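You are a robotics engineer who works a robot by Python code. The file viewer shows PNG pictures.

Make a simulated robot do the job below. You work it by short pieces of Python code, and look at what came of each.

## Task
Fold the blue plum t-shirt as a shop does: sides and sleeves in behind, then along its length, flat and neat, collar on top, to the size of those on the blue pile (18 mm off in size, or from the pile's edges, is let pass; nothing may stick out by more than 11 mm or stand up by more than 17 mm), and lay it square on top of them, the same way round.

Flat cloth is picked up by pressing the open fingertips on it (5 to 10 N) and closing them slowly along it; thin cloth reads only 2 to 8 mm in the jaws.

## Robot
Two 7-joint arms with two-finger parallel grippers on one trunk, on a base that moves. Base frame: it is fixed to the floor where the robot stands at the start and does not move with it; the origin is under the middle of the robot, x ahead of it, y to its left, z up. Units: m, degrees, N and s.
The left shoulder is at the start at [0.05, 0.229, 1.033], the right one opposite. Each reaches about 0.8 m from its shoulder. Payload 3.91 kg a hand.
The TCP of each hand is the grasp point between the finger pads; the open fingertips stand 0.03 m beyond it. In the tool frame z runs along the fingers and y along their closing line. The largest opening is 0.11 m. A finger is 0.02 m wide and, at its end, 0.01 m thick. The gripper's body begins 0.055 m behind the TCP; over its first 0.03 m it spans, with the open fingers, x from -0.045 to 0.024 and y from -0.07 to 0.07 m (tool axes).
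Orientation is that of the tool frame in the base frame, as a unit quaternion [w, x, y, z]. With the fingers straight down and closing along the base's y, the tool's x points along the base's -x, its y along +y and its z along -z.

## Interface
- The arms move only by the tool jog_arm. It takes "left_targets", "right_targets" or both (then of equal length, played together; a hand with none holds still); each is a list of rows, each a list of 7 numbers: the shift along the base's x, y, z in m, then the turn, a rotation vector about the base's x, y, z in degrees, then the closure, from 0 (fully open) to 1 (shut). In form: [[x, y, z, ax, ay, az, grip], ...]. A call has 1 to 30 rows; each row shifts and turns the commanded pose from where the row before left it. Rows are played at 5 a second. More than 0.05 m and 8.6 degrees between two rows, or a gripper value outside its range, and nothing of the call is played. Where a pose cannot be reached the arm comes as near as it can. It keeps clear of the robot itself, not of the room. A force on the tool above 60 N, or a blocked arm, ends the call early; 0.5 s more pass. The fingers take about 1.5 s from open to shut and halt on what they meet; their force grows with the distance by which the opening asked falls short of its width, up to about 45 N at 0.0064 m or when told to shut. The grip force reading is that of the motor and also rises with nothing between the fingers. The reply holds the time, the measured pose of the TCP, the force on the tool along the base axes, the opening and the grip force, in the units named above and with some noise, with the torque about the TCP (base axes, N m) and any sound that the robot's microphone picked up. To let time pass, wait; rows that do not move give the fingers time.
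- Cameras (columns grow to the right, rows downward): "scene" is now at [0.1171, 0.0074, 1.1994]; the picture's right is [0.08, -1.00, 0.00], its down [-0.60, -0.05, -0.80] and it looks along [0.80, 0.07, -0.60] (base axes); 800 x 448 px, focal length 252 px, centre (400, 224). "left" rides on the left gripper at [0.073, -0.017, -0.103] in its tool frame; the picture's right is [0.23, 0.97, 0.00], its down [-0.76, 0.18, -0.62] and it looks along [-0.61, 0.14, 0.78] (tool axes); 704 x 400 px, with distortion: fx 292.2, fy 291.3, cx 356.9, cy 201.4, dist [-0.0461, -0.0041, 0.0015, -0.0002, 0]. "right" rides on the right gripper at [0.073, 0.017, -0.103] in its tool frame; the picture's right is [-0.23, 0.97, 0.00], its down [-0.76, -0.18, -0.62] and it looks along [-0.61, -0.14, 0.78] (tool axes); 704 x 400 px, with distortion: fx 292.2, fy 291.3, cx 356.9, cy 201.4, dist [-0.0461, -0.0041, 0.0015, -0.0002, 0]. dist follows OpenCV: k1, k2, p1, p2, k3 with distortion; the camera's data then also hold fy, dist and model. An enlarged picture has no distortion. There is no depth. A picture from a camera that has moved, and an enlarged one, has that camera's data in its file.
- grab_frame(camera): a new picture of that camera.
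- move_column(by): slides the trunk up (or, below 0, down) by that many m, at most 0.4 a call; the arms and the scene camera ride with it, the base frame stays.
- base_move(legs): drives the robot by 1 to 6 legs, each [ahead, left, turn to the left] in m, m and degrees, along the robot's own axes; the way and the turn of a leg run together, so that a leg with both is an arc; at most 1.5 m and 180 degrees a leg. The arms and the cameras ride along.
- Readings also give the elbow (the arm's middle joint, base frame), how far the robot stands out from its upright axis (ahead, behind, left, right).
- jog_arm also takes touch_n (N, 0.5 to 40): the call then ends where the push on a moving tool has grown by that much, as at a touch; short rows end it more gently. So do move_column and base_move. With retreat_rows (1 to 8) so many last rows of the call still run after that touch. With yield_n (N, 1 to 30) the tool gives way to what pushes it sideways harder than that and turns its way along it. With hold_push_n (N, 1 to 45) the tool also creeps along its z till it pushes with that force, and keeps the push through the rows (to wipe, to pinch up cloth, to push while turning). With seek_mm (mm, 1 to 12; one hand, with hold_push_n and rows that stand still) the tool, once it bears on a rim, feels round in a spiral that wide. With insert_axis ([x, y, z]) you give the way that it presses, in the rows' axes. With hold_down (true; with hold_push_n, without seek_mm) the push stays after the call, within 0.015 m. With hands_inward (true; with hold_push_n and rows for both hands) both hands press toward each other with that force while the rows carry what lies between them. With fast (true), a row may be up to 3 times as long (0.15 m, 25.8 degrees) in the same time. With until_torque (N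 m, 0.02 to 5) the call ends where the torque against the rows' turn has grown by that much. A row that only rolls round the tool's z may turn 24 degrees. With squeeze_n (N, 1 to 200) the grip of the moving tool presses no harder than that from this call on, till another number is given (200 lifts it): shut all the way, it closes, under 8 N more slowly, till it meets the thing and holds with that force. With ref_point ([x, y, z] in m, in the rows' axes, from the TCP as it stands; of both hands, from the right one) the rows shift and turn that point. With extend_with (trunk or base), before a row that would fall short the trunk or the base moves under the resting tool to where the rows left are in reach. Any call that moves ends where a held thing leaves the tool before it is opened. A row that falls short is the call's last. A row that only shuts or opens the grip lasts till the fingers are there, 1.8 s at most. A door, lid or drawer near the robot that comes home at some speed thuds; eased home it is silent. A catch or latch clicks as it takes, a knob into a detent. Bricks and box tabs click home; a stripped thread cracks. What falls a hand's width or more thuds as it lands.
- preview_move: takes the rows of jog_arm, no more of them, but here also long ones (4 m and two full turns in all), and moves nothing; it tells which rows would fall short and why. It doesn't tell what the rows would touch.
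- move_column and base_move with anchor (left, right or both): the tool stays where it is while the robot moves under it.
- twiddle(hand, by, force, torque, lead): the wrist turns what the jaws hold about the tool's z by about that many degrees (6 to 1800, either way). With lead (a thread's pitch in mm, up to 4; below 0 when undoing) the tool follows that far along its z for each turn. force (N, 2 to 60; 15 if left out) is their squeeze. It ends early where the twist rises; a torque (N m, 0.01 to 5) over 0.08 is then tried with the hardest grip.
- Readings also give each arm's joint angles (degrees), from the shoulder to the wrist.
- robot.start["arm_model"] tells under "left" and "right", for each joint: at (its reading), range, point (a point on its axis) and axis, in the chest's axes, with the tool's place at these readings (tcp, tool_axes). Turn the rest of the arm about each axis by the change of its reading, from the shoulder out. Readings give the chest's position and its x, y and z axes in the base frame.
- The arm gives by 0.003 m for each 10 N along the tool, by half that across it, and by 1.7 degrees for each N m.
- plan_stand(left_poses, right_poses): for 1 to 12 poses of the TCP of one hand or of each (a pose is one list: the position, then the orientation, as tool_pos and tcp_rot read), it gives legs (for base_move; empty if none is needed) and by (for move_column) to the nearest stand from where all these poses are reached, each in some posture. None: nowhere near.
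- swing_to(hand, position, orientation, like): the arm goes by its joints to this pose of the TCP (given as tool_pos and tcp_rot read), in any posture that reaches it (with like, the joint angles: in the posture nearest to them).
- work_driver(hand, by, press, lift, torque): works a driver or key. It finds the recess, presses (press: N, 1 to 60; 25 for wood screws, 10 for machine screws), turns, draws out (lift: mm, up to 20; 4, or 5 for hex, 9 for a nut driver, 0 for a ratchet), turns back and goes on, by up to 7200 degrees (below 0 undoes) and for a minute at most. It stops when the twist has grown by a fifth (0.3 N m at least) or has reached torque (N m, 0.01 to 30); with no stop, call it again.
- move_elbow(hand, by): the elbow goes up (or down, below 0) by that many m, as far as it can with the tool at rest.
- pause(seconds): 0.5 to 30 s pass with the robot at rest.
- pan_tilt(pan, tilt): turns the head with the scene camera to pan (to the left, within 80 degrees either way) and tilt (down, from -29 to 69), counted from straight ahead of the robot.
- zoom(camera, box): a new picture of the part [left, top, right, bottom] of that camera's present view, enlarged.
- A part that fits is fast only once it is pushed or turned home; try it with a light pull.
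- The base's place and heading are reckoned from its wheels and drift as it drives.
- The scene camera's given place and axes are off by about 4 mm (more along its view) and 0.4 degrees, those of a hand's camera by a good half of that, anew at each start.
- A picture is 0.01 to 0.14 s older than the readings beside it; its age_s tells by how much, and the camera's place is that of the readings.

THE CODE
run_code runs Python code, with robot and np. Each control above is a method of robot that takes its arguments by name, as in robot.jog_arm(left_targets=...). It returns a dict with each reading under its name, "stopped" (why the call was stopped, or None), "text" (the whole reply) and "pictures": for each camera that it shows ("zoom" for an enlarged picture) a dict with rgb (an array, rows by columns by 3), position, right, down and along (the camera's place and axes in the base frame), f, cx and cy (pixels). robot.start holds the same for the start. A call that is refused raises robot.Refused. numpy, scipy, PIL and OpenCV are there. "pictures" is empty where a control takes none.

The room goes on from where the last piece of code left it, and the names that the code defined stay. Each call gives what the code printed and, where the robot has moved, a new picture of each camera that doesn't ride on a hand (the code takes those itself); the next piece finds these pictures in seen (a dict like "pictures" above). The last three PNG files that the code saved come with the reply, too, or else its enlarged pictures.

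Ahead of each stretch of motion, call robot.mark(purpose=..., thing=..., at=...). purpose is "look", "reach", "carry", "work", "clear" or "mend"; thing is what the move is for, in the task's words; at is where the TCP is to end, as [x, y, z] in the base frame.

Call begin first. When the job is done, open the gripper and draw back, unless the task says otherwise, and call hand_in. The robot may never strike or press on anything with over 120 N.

Request:
begin()

```text
The code runs in /workdir/runs/start0.
time_s: 0.0
left_tool_pos: [0.3791, 0.1724, 1.1091]
left_tcp_rot: [0.003, 0.002, 1.0, 0.001]
left_force: [0.0, 0.0, 0.0]
left_torque: [0.0, 0.0, 0.0]
left_finger_gap: 0.11
left_finger_force: 0.0
left_joint angles: [146.6, 38.0, -113.4, 99.1, -46.2, 98.2, -125.2]
left_elbow: [0.1968, 0.4051, 1.2418]
right_tool_pos: [0.3228, -0.1345, 1.0679]
right_tcp_rot: [0.003, -0.002, 1.0, 0.001]
right_force: [0.0, 0.0, 0.0]
right_torque: [0.0, 0.0, 0.0]
right_finger_gap: 0.11
right_finger_force: 0.1
right_joint angles: [133.9, 40.7, -95.0, 114.1, -50.1, 97.8, -105.4]
right_elbow: [0.2301, -0.416, 1.2029]
trunk travel left (down, up): [-0.253, 0.25]
robot x, y, heading: [-0.0025, 0.0013, 0.1]
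stands out: [0.43, 0.3, 0.48, 0.48]
chest position: [0.0001, 0.0001, 1.0327]
chest axes: [[1.0, 0.0, 0.0], [0.0, 1.0, 0.0], [0.0, 0.0, 1.0]]
head pan, tilt: [4.8, 36.8]
at 0 s; pictures: scene
```

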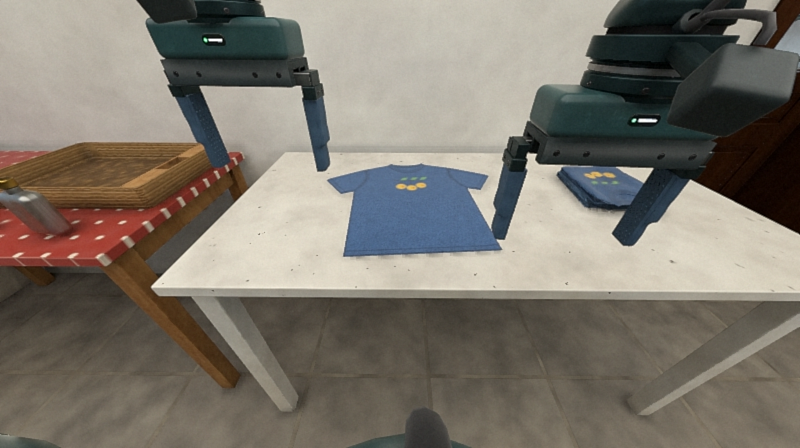

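```python
import cv2, json
from PIL import Image
print({k:(v if k not in ('pictures',) else list(v.keys())) for k,v in robot.start.items() if k!='text'})
s=robot.start['pictures']['scene']
print({k:v for k,v in s.items() if k!='rgb'})
z1=robot.zoom(camera='scene',box=[300,140,520,270])
z2=robot.zoom(camera='scene',box=[540,150,680,228])
l=robot.grab_frame(camera='left'); r=robot.grab_frame(camera='right')
Image.fromarray(z1['pictures']['zoom']['rgb']).save('z1.png')
Image.fromarray(z2['pictures']['zoom']['rgb']).save('z2.png')
Image.fromarray(np.vstack([l['pictures']['left']['rgb'],r['pictures']['right']['rgb']])).save('lr.png')
print({k:v for k,v in z1['pictures']['zoom'].items() if k!='rgb'})
print({k:v for k,v in l['pictures']['left'].items() if k!='rgb'})
```

```text
{'stopped': None, 'time_s': 0.0, 'left_tool_pos': [0.3791, 0.1724, 1.1091], 'left_tcp_rot': [0.003, 0.002, 1.0, 0.001], 'left_force': [0.0, 0.0, 0.0], 'left_torque': [0.0, 0.0, 0.0], 'left_finger_gap': 0.11, 'left_finger_force': 0.0, 'left_joint angles': [146.6, 38.0, -113.4, 99.1, -46.2, 98.2, -125.2], 'left_elbow': [0.1968, 0.4051, 1.2418], 'right_tool_pos': [0.3228, -0.1345, 1.0679], 'right_tcp_rot': [0.003, -0.002, 1.0, 0.001], 'right_force': [0.0, 0.0, 0.0], 'right_torque': [0.0, 0.0, 0.0], 'right_finger_gap': 0.11, 'right_finger_force': 0.1, 'right_joint angles': [133.9, 40.7, -95.0, 114.1, -50.1, 97.8, -105.4], 'right_elbow': [0.2301, -0.416, 1.2029], 'trunk travel left (down, up)': [-0.253, 0.25], 'robot x, y, heading': [-0.0025, 0.0013, 0.1], 'stands out': [0.43, 0.3, 0.48, 0.48], 'chest position': [0.0001, 0.0001, 1.0327], 'chest axes': [[1.0, 0.0, 0.0], [0.0, 1.0, 0.0], [0.0, 0.0, 1.0]], 'head pan, tilt': [4.8, 36.8], 'pictures': ['scene', 'right', 'left'], 'arm_model': {'left': {'at': [146.62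, 37.99, -113.43, 99.14, -46.22, 98.22, -125.15], 'range': [[-66.0, 170.0], [-23.0, 147.0], [-147.0, 147.0], [2.0, 144.0], [-164.0, 164.0], [-115.0, 115.0], [-172.0, 172.0]], 'point': [[0.05, 0.1646, 0.0], [0.05, 0.229, 0.0], [0.0903, 0.2862, 0.0612], [0.1973, 0.4054, 0.2091], [0.2622, 0.3373, 0.2368], [0.3776, 0.1717, 0.2664], [0.378, 0.1718, 0.2114]], 'axis': [[0.0, -1.0, 0.0], [-0.835, 0.0, 0.5502], [-0.4336, -0.6156, -0.6581], [0.6315, 0.3134, -0.7092], [-0.5658, 0.8117, -0.1451], [0.8197, 0.5727, 0.0075], [-0.0074, -0.0025, 1.0]], 'slides': [False, False, False, False, False, False, False], 'tcp': [0.379, 0.1722, 0.0764], 'tool_axes': [[-1.0, 0.0037, -0.0073], [0.0037, 1.0, 0.0025], [0.0074, 0.0025, -1.0]]}, 'right': {'at': [133.91, 40.68, -95.02, 114.11, -50.11, 97.77, -105.39], 'range': [[-66.0, 170.0], [-23.0, 147.0], [-147.0, 147.0], [2.0, 144.0], [-164.0, 164.0], [-115.0, 115.0], [-172.0, 172.0]], 'point': [[0.05, -0.1646, 0.0], [0.05, -0.229, 0.0], [0.1008, -0.2896, 0.0489], [0.2299, -0.416, 0.1708], [0.2691, -0.33, 0.1969], [0.322, -0.135, 0.2252], [0.3223, -0.1349, 0.1702]], 'axis': [[0.0, -1.0, 0.0], [0.6936, 0.0, -0.7204], [0.5463, -0.6519, 0.5259], [-0.6498, 0.0664, 0.7572], [0.2593, 0.9558, 0.1387], [-0.9649, 0.2624, -0.0041], [0.0049, 0.0023, -1.0]], 'slides': [False, False, False, False, False, False, False], 'tcp': [0.3229, -0.1346, 0.0352], 'tool_axes': [[-1.0, -0.003, -0.0049], [-0.003, 1.0, 0.0022], [0.0049, 0.0023, -1.0]]}}}
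{'position': array([0.1171, 0.0074, 1.1994]), 'right': array([ 0.0834, -0.9965,  0.    ]), 'down': array([-0.5963, -0.0499, -0.8012]), 'along': array([ 0.7984,  0.0669, -0.5984]), 'f': 252.3, 'cx': 400.0, 'cy': 224.0, 'age_s': 0.114}
{'position': array([0.1171, 0.0074, 1.1994]), 'right': array([ 0.0834, -0.9965,  0.    ]), 'down': array([-0.5963, -0.0499, -0.8012]), 'along': array([ 0.7984,  0.0669, -0.5984]), 'f': 869.4, 'cx': 365.5, 'cy': 289.5, 'age_s': 0.114}
{'position': array([0.3056, 0.1559, 1.2108]), 'right': array([-2.237e-01,  9.747e-01,  7.000e-04]), 'down': array([0.7573, 0.1733, 0.6297]), 'along': array([ 0.6137,  0.1413, -0.7768]), 'f': 292.2, 'cx': 356.9, 'cy': 201.4, 'fy': 291.3, 'dist': array([-0.0461, -0.0041,  0.0015, -0.0002,  0.    ]), 'model': 'radial', 'age_s': 0.129}
at 0 s; pictures: z1.png, z2.png, lr.png
```

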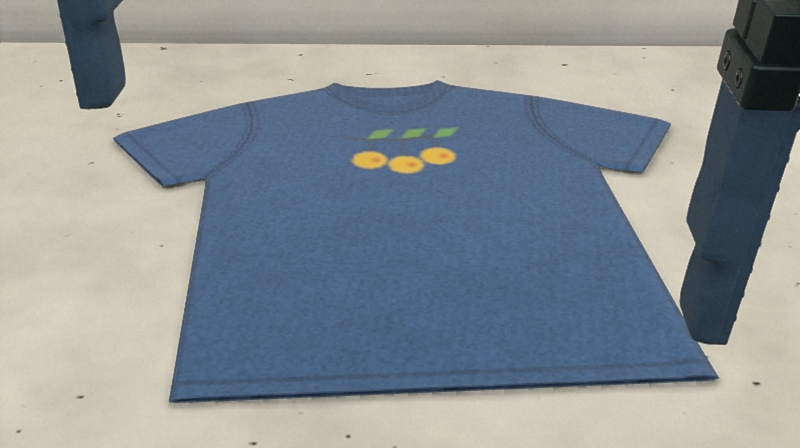

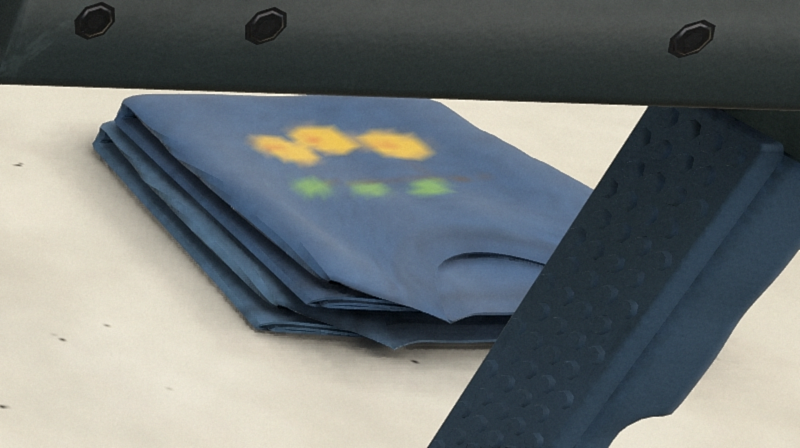

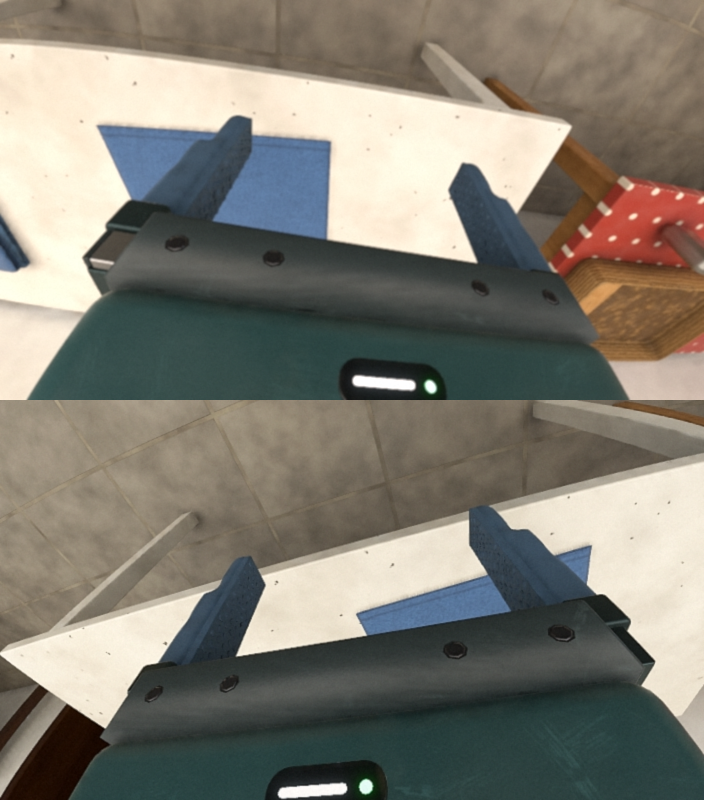

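```python
def ray(c,u,v):
    if 'dist' in c and c.get('dist') is not None:
        K=np.array([[c['f'],0,c['cx']],[0,c.get('fy',c['f']),c['cy']],[0,0,1]])
        p=cv2.undistortPoints(np.array([[[u,v]]],float),K,np.array(c['dist']))[0,0]
    else:
        p=[(u-c['cx'])/c['f'],(v-c['cy'])/c['f']]
    d=np.array(c['along'])+p[0]*np.array(c['right'])+p[1]*np.array(c['down'])
    return np.array(c['position']),d/np.linalg.norm(d)
def onz(c,u,v,z):
    o,d=ray(c,u,v); return o+d*(z-o[2])/d[2]
def tri(rs):
    A=np.zeros((3,3));b=np.zeros(3)
    for o,d in rs:
        M=np.eye(3)-np.outer(d,d);A+=M;b+=M@o
    p=np.linalg.solve(A,b)
    return p,[np.linalg.norm(np.cross(p-o,d)) for o,d in rs]
def proj(c,P):
    P=np.atleast_2d(P)-np.array(c['position'])
    X=np.stack([P@np.array(c['right']),P@np.array(c['down']),P@np.array(c['along'])],1)
    x=X[:,0]/X[:,2];y=X[:,1]/X[:,2]
    if c.get('dist') is not None:
        k1,k2,p1,p2,k3=c['dist'];r2=x*x+y*y;g=1+k1*r2+k2*r2**2+k3*r2**3
        x,y=x*g+2*p1*x*y+p2*(r2+2*x*x),y*g+p1*(r2+2*y*y)+2*p2*x*y
    return np.stack([x*c['f']+c['cx'],y*c.get('fy',c['f'])+c['cy']],1)
np.set_printoptions(precision=4,suppress=True,linewidth=150)
Z1=z1['pictures']['zoom'];Z2=z2['pictures']['zoom'];L=l['pictures']['left'];R=r['pictures']['right']
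print(tri([ray(Z1,170,402),ray(L,330,141),ray(R,591,146)]))
print(tri([ray(Z1,719,378),ray(L,97.5,125.5),ray(R,357,214)]))
print('table corner',tri([ray(s,151,288),ray(L,571,125)]))
for z in (0.74,0.76):
  print(z)
  for n,p in dict(hemL=(170,401),hemR=(719,378),pitL=(206,180),pitR=(601,169),slLl=(164,187),slLu=(113,139),slRl=(642,174),slRu=(671,122),shL=(250,101),shR=(530,95),colL=(333,83),colR=(440,80)).items():
    print(n,onz(Z1,*p,z))
  for p in [(151,288),(286,152),(800,292),(800,234),(690,180)]: print(p,onz(s,*p,z))
```

```text
(array([0.5117, 0.1651, 0.8083]), [np.float64(0.002746486221942715), np.float64(0.005248547703000963), np.float64(0.002551838463976396)])
(array([ 0.5651, -0.1907,  0.8047]), [np.float64(0.0011228481324694036), np.float64(0.0023491559748225702), np.float64(0.0026064606955107203)])
table corner (array([0.4092, 0.5338, 0.7874]), [np.float64(0.005666527973587232), np.float64(0.005666527973587113)])
0.74
hemL [0.5778 0.1939 0.74  ]
hemR [ 0.6384 -0.2246  0.74  ]
pitL [0.9096 0.2438 0.74  ]
pitR [ 0.9689 -0.1775  0.74  ]
slLl [0.8914 0.2843 0.74  ]
slLu [0.9939 0.3721 0.74  ]
slRl [ 0.9614 -0.2199  0.74  ]
slRu [ 1.0923 -0.2757  0.74  ]
shL [1.1086 0.2347 0.74  ]
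shR [ 1.1557 -0.1137  0.74  ]
colL [1.1718 0.138  0.74  ]
colR [1.193  0.0001 0.74  ]
(151, 288) [0.4408 0.6021 0.74  ]
(286, 152) [1.2737 0.6676 0.74  ]
(800, 292) [ 0.5514 -0.8537  0.74  ]
(800, 234) [ 0.7783 -1.097   0.74  ]
(690, 180) [ 1.1169 -1.0641  0.74  ]
0.76
hemL [0.5578 0.1857 0.76  ]
hemR [ 0.6157 -0.2145  0.76  ]
pitL [0.8751 0.2335 0.76  ]
pitR [ 0.9318 -0.1694  0.76  ]
slLl [0.8577 0.2722 0.76  ]
slLu [0.9557 0.3562 0.76  ]
slRl [ 0.9246 -0.21    0.76  ]
slRu [ 1.0498 -0.2634  0.76  ]
shL [1.0655 0.2248 0.76  ]
shR [ 1.1104 -0.1084  0.76  ]
colL [1.1259 0.1323 0.76  ]
colR [1.1461 0.0004 0.76  ]
(151, 288) [0.4267 0.5762 0.76  ]
(286, 152) [1.2233 0.6389 0.76  ]
(800, 292) [ 0.5325 -0.8162  0.76  ]
(800, 234) [ 0.7495 -1.049   0.76  ]
(690, 180) [ 1.0734 -1.0174  0.76  ]
at 0 s; pictures: none, as the robot has not moved
```

```python
ZT=0.80
def topdown(c,x0,x1,y0,y1,z,res=0.001,grid=0.05):
    xs=np.arange(x1,x0,-res);ys=np.arange(y1,y0,-res)
    X,Y=np.meshgrid(xs,ys,indexing='ij')
    P=np.stack([X.ravel(),Y.ravel(),np.full(X.size,z)],1)
    uv=proj(c,P).astype(np.float32)
    im=cv2.remap(c['rgb'],uv[:,0].reshape(X.shape),uv[:,1].reshape(X.shape),cv2.INTER_CUBIC).copy()
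    if grid:
        ov=im.copy()
        for x in np.arange(np.ceil(x0/grid)*grid,x1,grid):
            r_=int(round((x1-x)/res));cv2.line(ov,(0,r_),(im.shape[1],r_),(255,0,0),1);cv2.putText(im,'%.2f'%x,(2,r_-2),0,0.4,(255,0,0),1);cv2.putText(ov,'%.2f'%x,(2,r_-2),0,0.4,(255,0,0),1)
        for y in np.arange(np.ceil(y0/grid)*grid,y1,grid):
            c_=int(round((y1-y)/res));cv2.line(ov,(c_,0),(c_,im.shape[0]),(255,0,0),1);cv2.putText(im,'%.2f'%y,(c_+2,12),0,0.4,(255,0,0),1);cv2.putText(ov,'%.2f'%y,(c_+2,12),0,0.4,(255,0,0),1)
        im=cv2.addWeighted(im,0.7,ov,0.3,0)
    return im
Image.fromarray(topdown(s,0.3,1.25,-1.0,0.7,ZT,0.0015,0.1)).save('top.png')
for n,p in dict(hemL=(170,401),hemR=(719,378),pitL=(206,180),pitR=(601,169),slLl=(164,187),slLu=(113,139),slRl=(642,174),slRu=(671,122),shL=(250,101),shR=(530,95),colL=(333,83),colR=(440,80)).items():
    print(n,onz(Z1,*p,ZT+.004))
for p in [(151,288),(286,152),(800,292),(800,234),(690,180)]: print(p,onz(s,*p,ZT))
for p in [(95,150),(258,331),(392,349)]: print(p,onz(Z2,*p,ZT))
for p in [(127,97),(436,99),(450,322),(330,281)]: print(p,onz(Z2,*p,ZT+.03))
```

```text
hemL [0.5136 0.1679 0.804 ]
hemR [ 0.5658 -0.1923  0.804 ]
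pitL [0.7992 0.2109 0.804 ]
pitR [ 0.8502 -0.1517  0.804 ]
slLl [0.7835 0.2457 0.804 ]
slLu [0.8718 0.3213 0.804 ]
slRl [ 0.8438 -0.1882  0.804 ]
slRu [ 0.9564 -0.2363  0.804 ]
shL [0.9705 0.203  0.804 ]
shR [ 1.011  -0.0968  0.804 ]
colL [1.0249 0.1198 0.804 ]
colR [1.0431 0.0011 0.804 ]
(151, 288) [0.3985 0.5244 0.8   ]
(286, 152) [1.1226 0.5814 0.8   ]
(800, 292) [ 0.4947 -0.7412  0.8   ]
(800, 234) [ 0.692  -0.9528  0.8   ]
(690, 180) [ 0.9864 -0.9242  0.8   ]
(95, 150) [ 0.9797 -0.4781  0.8   ]
(258, 331) [ 0.7732 -0.4757  0.8   ]
(392, 349) [ 0.7616 -0.5339  0.8   ]
(127, 97) [ 0.9924 -0.4914  0.83  ]
(436, 99) [ 1.0051 -0.679   0.83  ]
(450, 322) [ 0.7396 -0.5338  0.83  ]
(330, 281) [ 0.7741 -0.4975  0.83  ]
at 0 s; pictures: top.png
```

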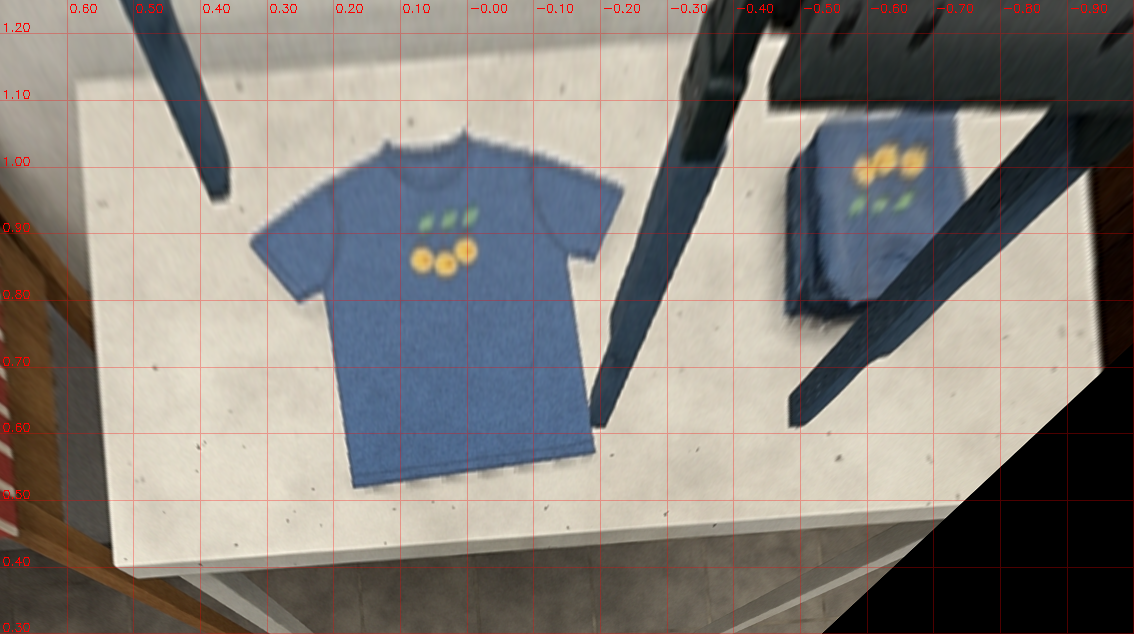

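```python
a=robot.zoom(camera='scene',box=[335,225,415,270])['pictures']['zoom']
b=robot.zoom(camera='scene',box=[370,152,450,197])['pictures']['zoom']
c=robot.zoom(camera='scene',box=[250,280,550,448])['pictures']['zoom']
Image.fromarray(a['rgb']).save('a.png');Image.fromarray(b['rgb']).save('b.png');Image.fromarray(c['rgb']).save('c.png')
Q=[0,0,1,0]
for x in (0.57,0.7,0.8,0.85,0.9,0.95,1.0):
    try:
        p=robot.plan_stand(left_poses=[[x,0.18,0.83]+Q],right_poses=[[x,-0.18,0.83]+Q])
        print(x,p['text'])
    except robot.Refused as e: print(x,'ref',e)
```

```text
0.57 legs: [[0.075, 0.0, 0.0]]
by: 0.0
0.7 legs: [[0.225, 0.0, 0.0]]
by: 0.0
0.8 legs: [[0.3, 0.0, 0.0]]
by: 0.0
0.85 legs: [[0.3, 0.0, 0.0]]
by: 0.0
0.9 legs: [[0.3, 0.0, 0.0]]
by: 0.0
0.95 legs: None
by: None
1.0 legs: None
by: None
at 0 s; pictures: scene, a.png, b.png, c.png
```

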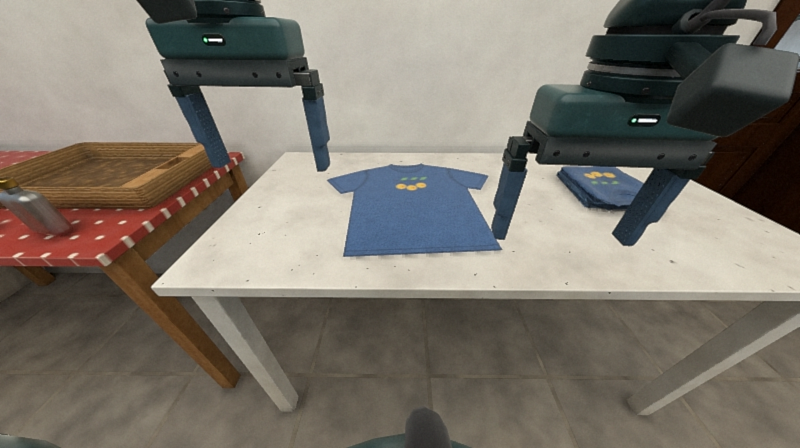

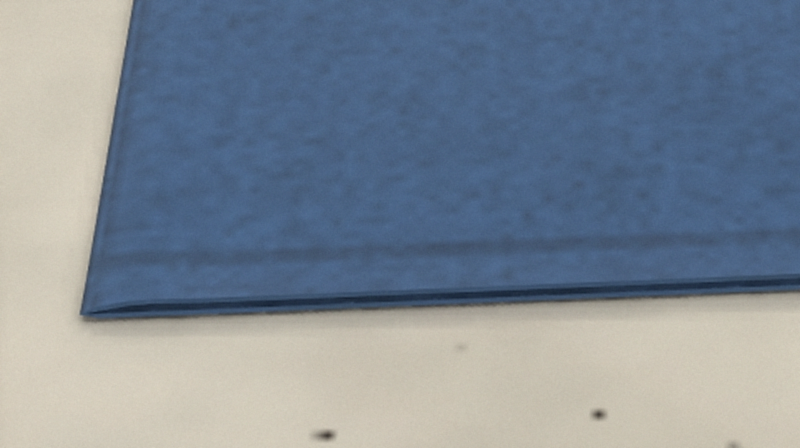

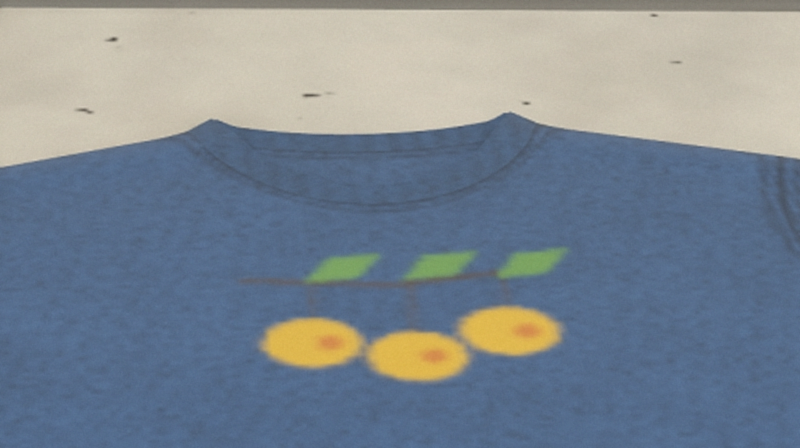

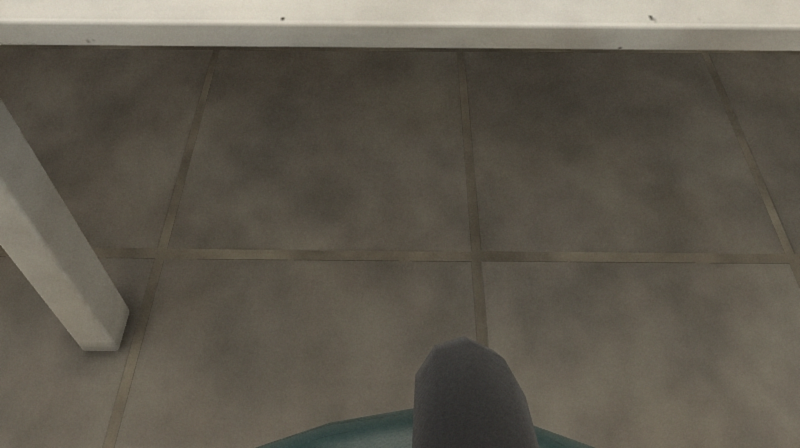

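```python
from scipy.spatial.transform import Rotation as Rot, Slerp
from scipy.optimize import least_squares
AM=robot.start['arm_model']
def fk(hand,q):
    m=AM[hand];Rm=np.eye(3);t=np.zeros(3);pts=[]
    for i in range(7):
        p=np.array(m['point'][i]);a=np.array(m['axis'][i]);a=a/np.linalg.norm(a)
        pts.append(Rm@p+t)
        Ri=Rot.from_rotvec(a*np.radians(q[i]-m['at'][i])).as_matrix()
        t=t+Rm@(p-Ri@p);Rm=Rm@Ri
    return Rm@np.array(m['tcp'])+t, Rm@np.array(m['tool_axes']).T, np.array(pts)
R0=Rot.from_quat([0,1,0,0])  # xyzw : fingers down default
def q2R(q): return Rot.from_quat([q[1],q[2],q[3],q[0]])
def R2q(R): x=R.as_quat(); return [x[3],x[0],x[1],x[2]]
def ori(yaw,tilt=0,tdir=0):
    """yaw about z from default; fingers lean by tilt deg so that they point toward heading tdir"""
    ax=np.array([np.sin(np.radians(tdir)),-np.cos(np.radians(tdir)),0])
    return Rot.from_rotvec(ax*np.radians(tilt))*Rot.from_euler('z',yaw,degrees=True)*R0
def ik(hand,P,Rw,base,q0):
    bx,by,h,cz=base
    Rb=Rot.from_euler('z',h,degrees=True)
    p=Rb.inv().apply(np.array(P)-[bx,by,cz]);Rt=(Rb.inv()*Rw)
    rg=np.array(AM[hand]['range'])
    def f(q):
        a,b,_=fk(hand,q)
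        return np.r_[(a-p)*1000,np.degrees((Rot.from_matrix(b)*Rt.inv()).as_rotvec())*3,(q-q0)*0.005]
    r=least_squares(f,np.clip(q0,rg[:,0]+3.1,rg[:,1]-3.1),bounds=(rg[:,0]+3,rg[:,1]-3))
    return r.x,np.linalg.norm(r.fun[:3]),np.linalg.norm(r.fun[3:6])/3
print(ori(0,30,0).apply([0,0,1]),fk('left',AM['left']['at'])[1])
# table edge
e1=onz(s,163,288.5,ZT);e2=onz(s,795,292,ZT);print(e1,e2,np.degrees(np.arctan2(e2[0]-e1[0],e1[1]-e2[1])))
print('left leg foot',onz(s,288,411,0),onz(s,298,400,0),'right',onz(s,645,414,0),onz(s,628,400,0))
for h in (-45,-30,0,30):
  for y in (0.0,0.15):
    P=[[0.9,y+0.2*np.sign(-h),0.83]+R2q(ori(0))]
    print(h,y,robot.plan_stand(left_poses=[[0.92,y,0.83]+R2q(ori(0))],right_poses=[[0.55,y,0.83]+R2q(ori(180))])['text'].replace('\n',' '))
  break
for x in (0.9,0.92,0.94):
    print(x,robot.plan_stand(left_poses=[[x+0.03,0.2,0.83]+R2q(ori(90))],right_poses=[[x-0.02,-0.12,0.83]+R2q(ori(-90))])['text'].replace('\n',' '))
```

```text
[ 0.5    0.    -0.866] [[-1.      0.0037  0.0074]
 [ 0.0037  1.      0.0025]
 [-0.0073  0.0025 -1.    ]]
[0.3993 0.4998 0.8   ] [ 0.4939 -0.7316  0.8   ] 4.3911085032481
left leg foot [0.4384 0.4825 0.    ] [0.4785 0.4582 0.    ] right [ 0.5466 -0.9291  0.    ] [ 0.5916 -0.8926  0.    ]
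-45 0.0 legs: [[0.225, 0.0, 0.0], [0.0, 0.0, -30.0]] by: 0.0
-45 0.15 legs: [[0.3, 0.0, 0.0]] by: 0.0
0.9 legs: None by: None
0.92 legs: None by: None
0.94 legs: None by: None
at 0 s; pictures: scene
```

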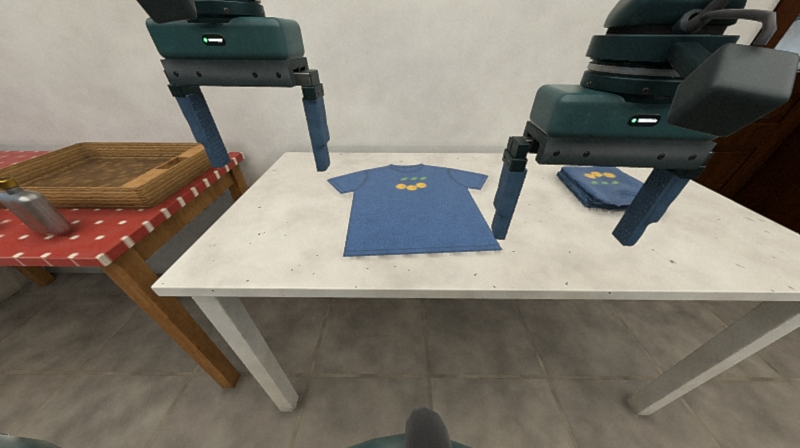

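```python
TH=4.39; TO=np.array([0.4377,0,0]); RT=Rot.from_euler('z',TH,degrees=True)
def W(X,Y,z): return RT.apply([X,Y,z])+TO
def Tb(P): return RT.inv().apply(np.array(P)-TO)
def oriT(yaw,tilt=0,tdir=0): return RT*ori(yaw,tilt,tdir)
ST=dict(robot.start)
def upd(r):
    global ST
    ST={**ST,**{k:v for k,v in r.items() if k not in('pictures','text')}}
    return r
def cur(h): return np.array(ST[h+'_tool_pos']),q2R(ST[h+'_tcp_rot'])
def basepose():
    b=ST['robot x, y, heading'];return (b[0],b[1],b[2],ST['chest position'][2])
def virt(P,Rw,vb):
    """pose as seen from virtual stand vb -> the same relative pose at the real stand"""
    b=basepose();Ra=Rot.from_euler('z',b[2]-vb[2],degrees=True)
    return Ra.apply(np.array(P)-[vb[0],vb[1],vb[3]])+[b[0],b[1],b[3]],Ra*Rw
def TB(X,Y,h,cz): p=W(X,Y,0); return (p[0],p[1],h+TH,cz)
def prev(seq,grip=1):
    """seq: list of (vb,(PL,RL),(PR,RR))"""
    rows={'left':[],'right':[]};c={h:cur(h) for h in rows}
    for vb,pl,pr in seq:
        for h,p in (('left',pl),('right',pr)):
            P,Rw=virt(p[0],p[1],vb)
            rows[h].append(list(P-c[h][0])+list(np.degrees((Rw*c[h][1].inv()).as_rotvec()))+[grip]);c[h]=(P,Rw)
    return robot.preview_move(left_targets=rows['left'],right_targets=rows['right'])
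def ikseq(seq):
    q={h:np.array(ST[h+'_joint angles']) for h in('left','right')}
    for vb,pl,pr in seq:
        o=''
        for h,p in (('left',pl),('right',pr)):
            q[h],e,er=ik(h,p[0],p[1],vb,q[h]);o+=' %s e%.0f/%.0f |'%(np.round(q[h]).astype(int),e,er)
        print(o)
b0=TB(-0.26,0,-TH,1.033);b1=TB(-0.26,0,-TH,1.2);b2=TB(-0.19,0.12,-30,1.2);b3=TB(-0.16,-0.12,-25,1.2)
seq=[(b0,(W(.1,.14,.835),oriT(93.7)),(W(.12,-.18,.835),oriT(-86.3))),
(b1,(W(.2,.15,1.36),oriT(93.7)),(W(.22,-.17,1.36),oriT(-86.3))),
(b2,(W(.38,.28,1.36),oriT(30)),(W(.12,.12,1.36),oriT(-150))),
(b2,(W(.435,.18,1.34),oriT(0)),(W(.115,.18,1.34),oriT(-179))),
(b2,(W(.435,-.02,1.14),oriT(0)),(W(.115,-.02,1.14),oriT(-179))),
(b3,(W(.435,-.02,1.14),oriT(0)),(W(.115,-.02,1.14),oriT(-179))),
(b3,(W(.435,-.32,.84),oriT(0)),(W(.115,-.32,.84),oriT(-179)))]
ikseq(seq)
print(prev(seq)['text'])
```

```text
[ 135   31 -144  128  -69   49  -12] e0/0 | [ 112   40 -118  117  -80   71  -27] e0/0 |
 [ 148   24 -123   67  -41  108  -46] e0/0 | [ 139   12 -115   49  -46  112  -63] e0/0 |
 [ 162   44 -144   65  -52  112 -114] e3/2 | [ 159  -18 -108   53  -15  103    9] e0/0 |
 [ 141   29 -136   42  -49  112 -147] e0/0 | [151 -20 -90  57 -30  98  52] e10/4 |
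 [ 118   13 -133   46  -46   87 -129] e0/0 | [ 135    7 -111  104  -47   71   50] e0/0 |
 [ 138   45 -141   84  -57   82 -133] e0/0 | [129 -20 -90  89 -53  75  79] e10/3 |
 [  76  -12 -129    8  -56   71 -136] e4/1 | [ 100   12 -136  113  -99   46   75] e0/0 |
left hand would fall short: row 7 (row 7: the arm is stretched; short by 0.006 m and 0.0 degrees; the last pose is in reach with the trunk moved by -0.05 m; with extend_with the robot looks for a place from which the rows are in reach)
right hand would fall short: row 3, 4, 6 (row 3: the arm would meet the robot's body; short by 0.021 m and 2.0 degrees; another posture of the arm reaches the last pose; with extend_with the robot looks for a place from which the rows are in reach)
at 0 s; pictures: scene
```

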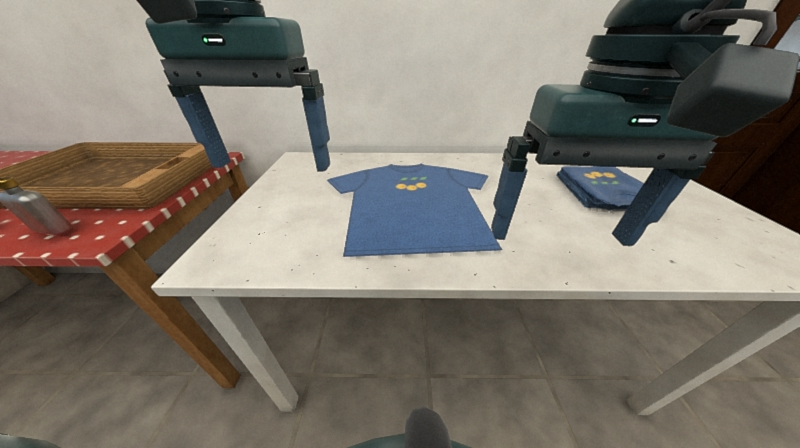

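```python
SH={n:Tb(onz(Z1,*p,ZT+.004)) for n,p in dict(hemL=(170,401),hemR=(719,378),pitL=(206,180),pitR=(601,169),slLl=(164,187),slLu=(113,139),slRl=(642,174),slRu=(671,122),shL=(250,101),shR=(530,95),colL=(333,83),colR=(440,80)).items()}
o=(SH['hemL']+SH['hemR'])/2;ev=SH['hemL']-SH['hemR'];ev/=np.linalg.norm(ev);eu=np.array([ev[1],-ev[0],0])
for n,p in SH.items(): print(n,p[:2],'u,v',round((p-o)@eu,3),round((p-o)@ev,3))
A0=SH['hemL']+0.02*eu-0.02*ev;B0=SH['slLu']-0.005*eu-0.03*ev
print(A0,B0)
for yl in (3.7,183.7):
  for (bx,by,h) in [(-0.17,0.0,45),(-0.18,-0.02,50)]:
    b=TB(bx,by,h,1.1);b1=TB(bx,by,h,1.25);b2=TB(bx-0.06,by-0.05,55,1.25)
    seq=[(b,(W(A0[0],A0[1],.95),oriT(yl)),(W(B0[0],B0[1],.95),oriT(3.7))),
     (b,(W(A0[0],A0[1],.835),oriT(yl)),(W(B0[0],B0[1],.835),oriT(3.7))),
     (b1,(W(A0[0],A0[1]+.1,1.27),oriT(yl,20,90)),(W(B0[0],B0[1],1.35),oriT(3.7,30,90))),
     (b2,(W(0,.44,1.27),oriT(yl-3.7,30,90)),(W(.35,.44,1.35),oriT(0,45,90))),
     (b2,(W(0,.25,1.08),oriT(yl-3.7,20,90)),(W(.35,.25,1.16),oriT(0,25,90))),
     (b2,(W(0,.07,.88),oriT(yl-3.7,0,90)),(W(.35,.07,.96),oriT(0,0,90))),
     (b2,(W(0,.14,.84),oriT(yl-3.7,0,90)),(W(.35,.22,.84),oriT(0,0,90)))]
    print(yl,bx,by,h);ikseq(seq);print(prev(seq)['text'])
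print(robot.plan_stand(left_poses=[list(W(A0[0],A0[1],.835))+R2q(oriT(3.7))],right_poses=[list(W(B0[0],B0[1],.835))+R2q(oriT(3.7))])['text'])
```

```text
hemL [0.0886 0.1616] u,v -0.0 0.182
hemR [ 0.113  -0.2015] u,v -0.0 -0.182
pitL [0.3766 0.1826] u,v 0.289 0.184
pitR [ 0.3997 -0.1828] u,v 0.287 -0.183
slLl [0.3636 0.2185] u,v 0.278 0.22
slLu [0.4574 0.2871] u,v 0.376 0.282
slRl [ 0.3905 -0.2188] u,v 0.276 -0.218
slRu [ 0.4991 -0.2753] u,v 0.38 -0.281
shL [0.5468 0.1616] u,v 0.457 0.151
shR [ 0.5642 -0.1404] u,v 0.454 -0.151
colL [0.5946 0.0745] u,v 0.499 0.061
colR [ 0.6037 -0.0452] u,v 0.5 -0.059
[0.1099 0.143  0.804 ] [0.4544 0.2569 0.804 ]
3.7 -0.17 0.0 45
 [ 122   -6 -108  103  -61   65 -125] e0/0 | [ 103   24 -114   47  -69   85 -120] e0/0 |
 [ 111  -12 -120  102  -72   53 -119] e0/0 | [  92   23 -115   45  -71   74 -120] e0/0 |
 [ 139    2 -104   92  -57   92 -141] e0/0 | [ 121   31 -100   45  -61   87 -122] e0/0 |
 [ 123   17 -102   85  -90   96 -169] e5/3 | [ 112    8  -92    8  -63   72 -124] e5/2 |
 [ 108    5 -104  107  -90   87 -134] e0/0 | [ 110   54 -105   83  -75   68  -98] e0/0 |
 [  78  -14 -116   98 -105   69 -118] e0/0 | [  99   70 -120   98  -90   69  -98] e0/0 |
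 [  77   -6 -120   93 -106   63 -128] e0/0 | [  77   35 -113   56  -81   59 -104] e0/0 |
right hand would fall short: row 4 (row 4: the arm is stretched; short by 0.02 m and 3.0 degrees; another posture of the arm reaches the last pose; with extend_with the robot looks for a place from which the rows are in reach)
3.7 -0.18 -0.02 50
 [ 120   -9 -108   97  -60   67 -132] e0/0 | [ 103   29 -114   46  -69   86 -120] e0/0 |
 [ 110  -15 -120   95  -71   55 -127] e0/0 | [  92   28 -116   44  -71   74 -120] e0/0 |
 [ 138   -3 -104   85  -58   92 -148] e0/0 | [ 122   35 -101   44  -62   88 -122] e0/0 |
 [ 124   16 -106   82  -90   92 -169] e9/6 | [ 111    7  -89    8  -66   68 -123] e15/5 |
 [ 110    5 -107  104  -89   84 -138] e0/0 | [ 108   50 -103   76  -75   69 -101] e0/0 |
 [  81  -13 -117   96 -102   66 -122] e0/0 | [  97   66 -117   93  -88   69 -100] e0/0 |
 [  79   -6 -121   91 -103   61 -132] e0/0 | [  75   30 -110   46  -80   61 -109] e0/0 |
left hand would fall short: row 4 (row 4: joint 7 at its end (1 is at the shoulder); short by 0.028 m and 2.0 degrees; another posture of the arm reaches the last pose; with extend_with the robot looks for a place from which the rows are in reach)
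right hand would fall short: row 4, 5 (row 4: the arm is stretched; short by 0.072 m and 6.0 degrees; another posture of the arm reaches the last pose; with extend_with the robot looks for a place from which the rows are in reach)
183.7 -0.17 0.0 45
 [ 149  -20 -128  103  -19   45   26] e0/0 | [ 103   24 -114   47  -69   85 -120] e0/0 |
 [ 123  -20 -129  102  -56   41   53] e0/0 | [  92   23 -115   45  -71   74 -120] e0/0 |
 [ 150   -2 -116   92  -45   83   32] e0/0 | [ 121   31 -100   45  -61   87 -122] e0/0 |
 [ 141    8 -130   83  -65   76    1] e0/0 | [ 112    8  -92    8  -63   72 -124] e5/2 |
 [ 135   -8 -127  107  -66   57   39] e0/0 | [ 110   54 -105   83  -75   68  -98] e0/0 |
 [  90  -20 -124   98  -96   57   64] e0/0 | [  99   70 -120   98  -90   69  -98] e0/0 |
 [  87  -13 -130   93  -97   51   55] e0/0 | [  77   35 -113   56  -81   59 -104] e0/0 |
right hand would fall short: row 4 (row 4: the arm is stretched; short by 0.02 m and 3.0 degrees; another posture of the arm reaches the last pose; with extend_with the robot looks for a place from which the rows are in reach)
183.7 -0.18 -0.02 50
 [ 143  -20 -125   97  -26   49   26] e0/0 | [ 103   29 -114   46  -69   86 -120] e0/0 |
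 [ 118  -20 -126   95  -58   46   47] e0/0 | [  92   28 -116   44  -71   74 -120] e0/0 |
 [ 145   -5 -113   85  -49   85   27] e0/0 | [ 122   35 -101   44  -62   88 -122] e0/0 |
 [ 137    8 -128   77  -67   78   -1] e0/0 | [ 111    7  -89    8  -66   68 -123] e15/5 |
 [ 131   -6 -126  104  -69   61   37] e0/0 | [ 108   50 -103   76  -75   69 -101] e0/0 |
 [  93  -20 -126   96  -91   53   60] e0/0 | [  97   66 -117   93  -88   69 -100] e0/0 |
 [  89  -13 -132   91  -92   48   50] e0/0 | [  75   30 -110   46  -80   61 -109] e0/0 |
right hand would fall short: row 4, 5 (row 4: the arm is stretched; short by 0.072 m and 6.0 degrees; another posture of the arm reaches the last pose; with extend_with the robot looks for a place from which the rows are in reach)
legs: [[0.225, 0.15, 0.0], [0.0, 0.0, 30.0]]
by: 0.0
at 0 s; pictures: scene
```

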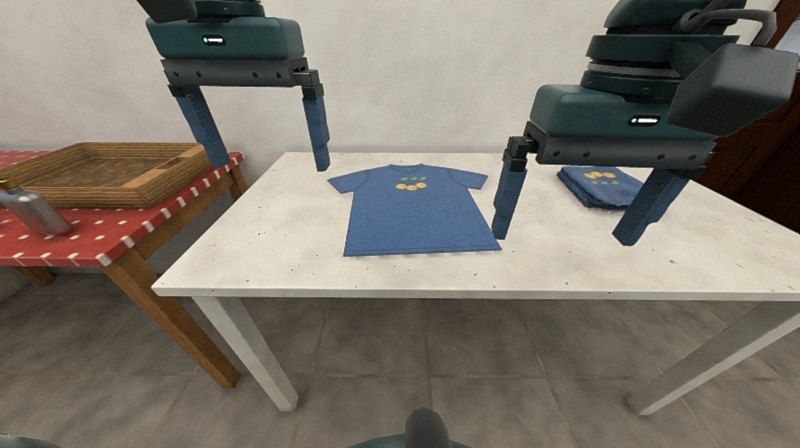

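```python
def brief(r,hands=('left','right')):
    print('t',r.get('time_s'),'stopped:',r.get('stopped'))
    for h in hands:
        if h+'_tool_pos' in r:
            print(' ',h,'T',Tb(r[h+'_tool_pos']),'F',r[h+'_force'],'gap',r[h+'_finger_gap'],'gf',r[h+'_finger_force'],'q',r.get(h+'_joint angles'))
def drive(X,Y,h,**kw):
    b=basepose();t=TB(X,Y,h,0)
    d=Rot.from_euler('z',-b[2],degrees=True).apply([t[0]-b[0],t[1]-b[1],0])[:2];th=np.radians(t[2]-b[2])
    if abs(th)>1e-3:
        V=np.array([[np.sin(th),-(1-np.cos(th))],[1-np.cos(th),np.sin(th)]])/th;d=np.linalg.solve(V,d)
    r=upd(robot.base_move(legs=[[float(d[0]),float(d[1]),float(np.degrees(th))]],**kw))
    b=basepose();print('base T',Tb([b[0],b[1],0])[:2],b[2]-TH,'chest z',b[3],'stopped',r['stopped']);return r
def topT(c,x0,x1,y0,y1,z,res=0.001,grid=0.05):
    c2=dict(c)
    c2['position']=Tb(c['position'])
    for k in('right','down','along'): c2[k]=RT.inv().apply(c[k])
    return topdown(c2,x0,x1,y0,y1,z,res,grid)
def save(im,n): Image.fromarray(im).save(n)
def grab(cam): return robot.grab_frame(camera=cam)['pictures'][cam]
def zoomat(cam,pts,margin=10,base=None):
    c=base or grab(cam);uv=proj(c,np.array(pts));H,Wd=c['rgb'].shape[:2]
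    box=[max(0,uv[:,0].min()-margin),max(0,uv[:,1].min()-margin),min(Wd,uv[:,0].max()+margin),min(H,uv[:,1].max()+margin)]
    return robot.zoom(camera=cam,box=[int(v) for v in box])['pictures']['zoom']
robot.mark(purpose='reach',thing='blue plum t-shirt',at=[float(v) for v in W(B0[0],B0[1],.835)])
r=drive(-0.18,0.01,45);print(r['text'])
r=upd(robot.pan_tilt(pan=-15,tilt=52))
```

```text
base T [-0.192   0.0097] 43.31 chest z 1.0327 stopped stopped in leg 1: the robot was blocked (the scanner: something stands in the base's way); the commanded pose is now the measured one
time_s: 6.8
left_tool_pos: [0.3769, 0.3867, 1.1093]
left_tcp_rot: [0.003, -0.4, 0.916, 0.002]
left_force: [0.0, 0.1, 0.0]
left_torque: [-0.01, 0.0, 0.0]
left_finger_gap: 0.11
left_finger_force: 0.1
left_joint angles: [146.6, 38.0, -113.4, 99.1, -46.2, 98.2, -125.2]
left_elbow: [0.0819, 0.411, 1.242]
right_tool_pos: [0.5647, 0.1375, 1.0679]
right_tcp_rot: [0.002, -0.403, 0.915, 0.002]
right_force: [0.1, -0.1, 0.0]
right_torque: [0.02, 0.02, 0.0]
right_finger_gap: 0.11
right_finger_force: 0.0
right_joint angles: [133.9, 40.7, -95.0, 114.1, -50.1, 97.8, -105.4]
right_elbow: [0.709, -0.1211, 1.203]
trunk travel left (down, up): [-0.253, 0.25]
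robot x, y, heading: [0.2455, -0.005, 47.7]
stands out: [0.43, 0.3, 0.48, 0.48]
chest position: [0.247, -0.0086, 1.0327]
chest axes: [[0.6773, 0.7357, 0.0], [-0.7357, 0.6773, 0.0], [0.0, 0.0, 1.0]]
head pan, tilt: [4.8, 36.8]
stops so far: 1
stopped in leg 1: the robot was blocked (the scanner: something stands in the base's way); the commanded pose is now the measured one
at 8 s; pictures: scene
```

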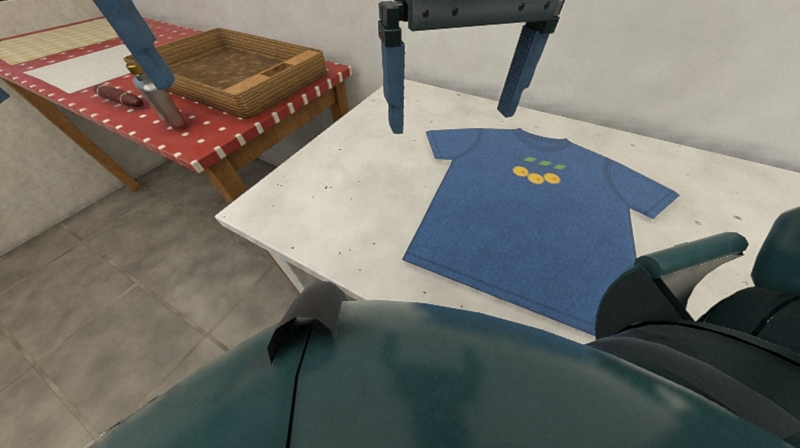

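```python
S1=grab('scene');print({k:v for k,v in S1.items() if k!='rgb'})
za=robot.zoom(camera='scene',box=[390,110,700,340])['pictures']['zoom'];save(za['rgb'],'a.png')
save(topT(S1,-0.05,0.75,-0.45,0.55,ZT+.003),'top.png')
L1=grab('left');R1=grab('right');save(np.vstack([L1['rgb'],R1['rgb']]),'lr.png')
```

```text
{'position': array([0.3308, 0.0535, 1.1774]), 'right': array([ 0.5346, -0.8451,  0.    ]), 'down': array([-0.6663, -0.4215, -0.6151]), 'along': array([ 0.5199,  0.3289, -0.7884]), 'f': 252.3, 'cx': 400.0, 'cy': 224.0, 'age_s': 0.107}
at 8 s; pictures: a.png, top.png, lr.png
```

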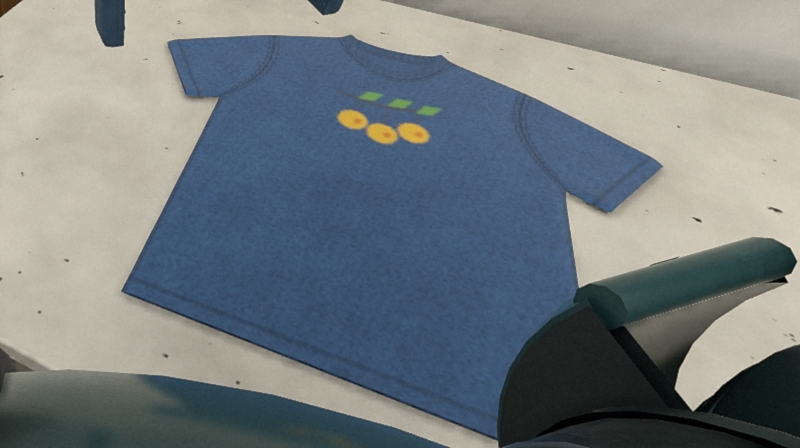

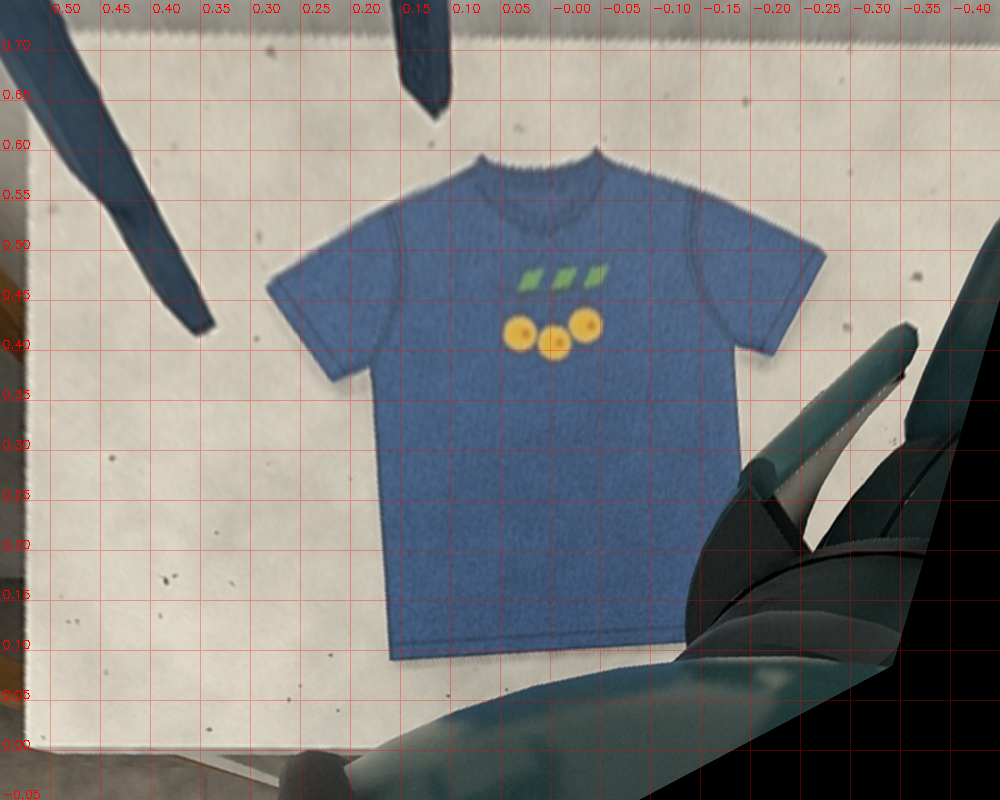

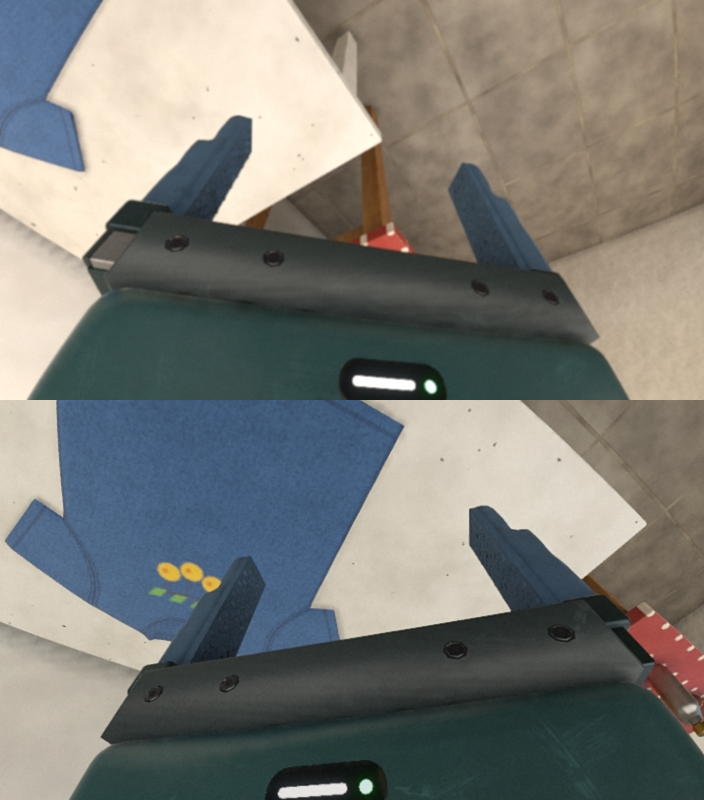

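```python
from scipy.interpolate import CubicSpline, PchipInterpolator
GR={'left':0.0,'right':0.0}
def G(gap): return float(np.clip(1-gap/0.11,0,1))
def mkrows(paths,v=0.18,w=35,n=None,ease=True,start=None):
    """paths: {hand:[(P,R,grip),...]} same number of waypoints per hand"""
    K=len(next(iter(paths.values())));full={}
    for h,wp in paths.items():
        p,Rw=(start[h] if start else cur(h));full[h]=[(p,Rw,GR[h])]+[(np.array(a),b,GR[h] if g is None else g) for a,b,g in wp]
    dt=[max(0.05,max(max(np.linalg.norm(f[i+1][0]-f[i][0])/v,np.degrees((f[i+1][1]*f[i][1].inv()).magnitude())/w) for f in full.values())) for i in range(K)]
    t=np.r_[0,np.cumsum(dt)];N=n or max(2,int(np.ceil(t[-1]*5*(1.25 if ease else 1))))
    while True:
        u=np.arange(N+1)/N
        if ease:
            a=0.2;u=np.where(u<a,u**2/(2*a),np.where(u>1-a,1-a-(1-u)**2/(2*a),u-a/2))/(1-a)
        tt=np.clip(u*t[-1],0,t[-1]);out={};ok=True
        for h,f in full.items():
            Ps=np.array([x[0] for x in f])
            P=(PchipInterpolator(t,Ps)(tt) if K>1 else Ps[0]+np.outer(tt/t[-1],Ps[1]-Ps[0]))
            Rs=Slerp(t,Rot.concatenate([x[1] for x in f]))(tt);g=np.interp(tt,t,[x[2] for x in f])
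            rows=[[float(x) for x in np.r_[P[i+1]-P[i],np.degrees((Rs[i+1]*Rs[i].inv()).as_rotvec()),np.clip(g[i+1],0,1)]] for i in range(N)]
            A=np.array(rows);ok&=np.linalg.norm(A[:,:3],axis=1).max()<0.0495 and np.linalg.norm(A[:,3:6],axis=1).max()<8.5
            out[h+'_targets']=rows
        if ok: return out
        N+=1
def play(rows,check=True,**kw):
    N=len(next(iter(rows.values())))
    if check:
        p=robot.preview_move(**{k:v[:30] for k,v in rows.items()})
        if 'fall short' in p['text']: print('PREVIEW:',p['text']);return None
    for i in range(0,N,30):
        r=upd(robot.jog_arm(**{k:v[i:i+30] for k,v in rows.items()},**kw))
        for k,v in rows.items(): GR[k.split('_')[0]]=v[i:i+30][-1][6]
        if r['stopped']: break
    brief(r);return r
def go(left=None,right=None,v=0.18,w=35,n=None,ease=True,check=True,**kw):
    return play(mkrows({h:p for h,p in(('left',left),('right',right)) if p},v,w,n,ease),check,**kw)
Za=za
hem=Tb(onz(za,122,292,ZT+.002));tip=Tb(onz(za,167,41,ZT+.002));print(hem,tip)
A0=hem+0.019*eu-(0.008+0.0275)*ev;B0=tip-0.004*eu-(0.016+0.0275)*ev;print(A0,B0)
robot.mark(purpose='reach',thing='blue plum t-shirt: left hem corner and left cuff',at=[float(v) for v in W(B0[0],B0[1],.835)])
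g=G(0.055)
rows=mkrows({'left':[(W(0.04,0.24,0.97),oriT(20),g),(W(A0[0],A0[1],.875),oriT(3.7),g)],'right':[(W(0.39,0.21,0.97),oriT(20),g),(W(B0[0],B0[1],.875),oriT(3.7),g)]})
print(len(rows['left_targets']),robot.preview_move(**rows)['text'])
```

```text
[0.0898 0.1591 0.802 ] [0.4638 0.2857 0.802 ]
[0.1111 0.125  0.802 ] [0.4627 0.242  0.802 ]
16 every row is in reach
at 8 s; pictures: scene
```

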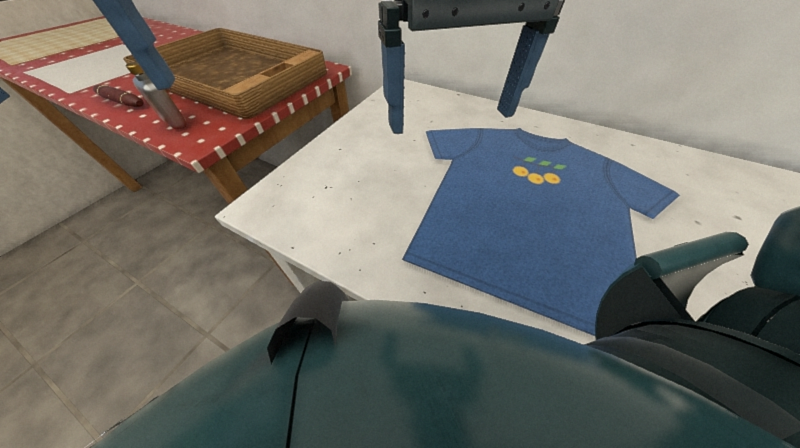

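```python
r=play(rows)
L2=grab('left');R2=grab('right')
def tips(h,gap=None):
    p,Rw=cur(h);gap=ST[h+'_finger_gap'] if gap is None else gap
    return [p+Rw.apply([0,s_*gap/2,0.03]) for s_ in(-1,1)]
def annot(c,pts,col=(255,0,0)):
    im=c['rgb'].copy()
    for u,v in proj(c,np.array(pts)): cv2.circle(im,(int(round(u)),int(round(v))),3,col,-1)
    return im
def foot(h,z=ZT+.003): return [np.r_[t[:2],z] for t in tips(h)]
save(np.vstack([annot(L2,tips('left')+foot('left')),annot(R2,tips('right')+foot('right'))]),'lr.png')
```

```text
t 11.7 stopped: None
  left T [0.111  0.1244 0.8746] F [-0.3, 0.0, -0.4] gap 0.055 gf 0.2 q [121.7, -10.3, -109.2, 97.9, -59.4, 64.4, -123.7]
  right T [0.4622 0.2426 0.8745] F [-0.2, 0.0, 0.1] gap 0.0555 gf 0.0 q [99.0, 21.5, -109.0, 37.1, -72.4, 87.2, -127.0]
at 12 s; pictures: scene, lr.png
```

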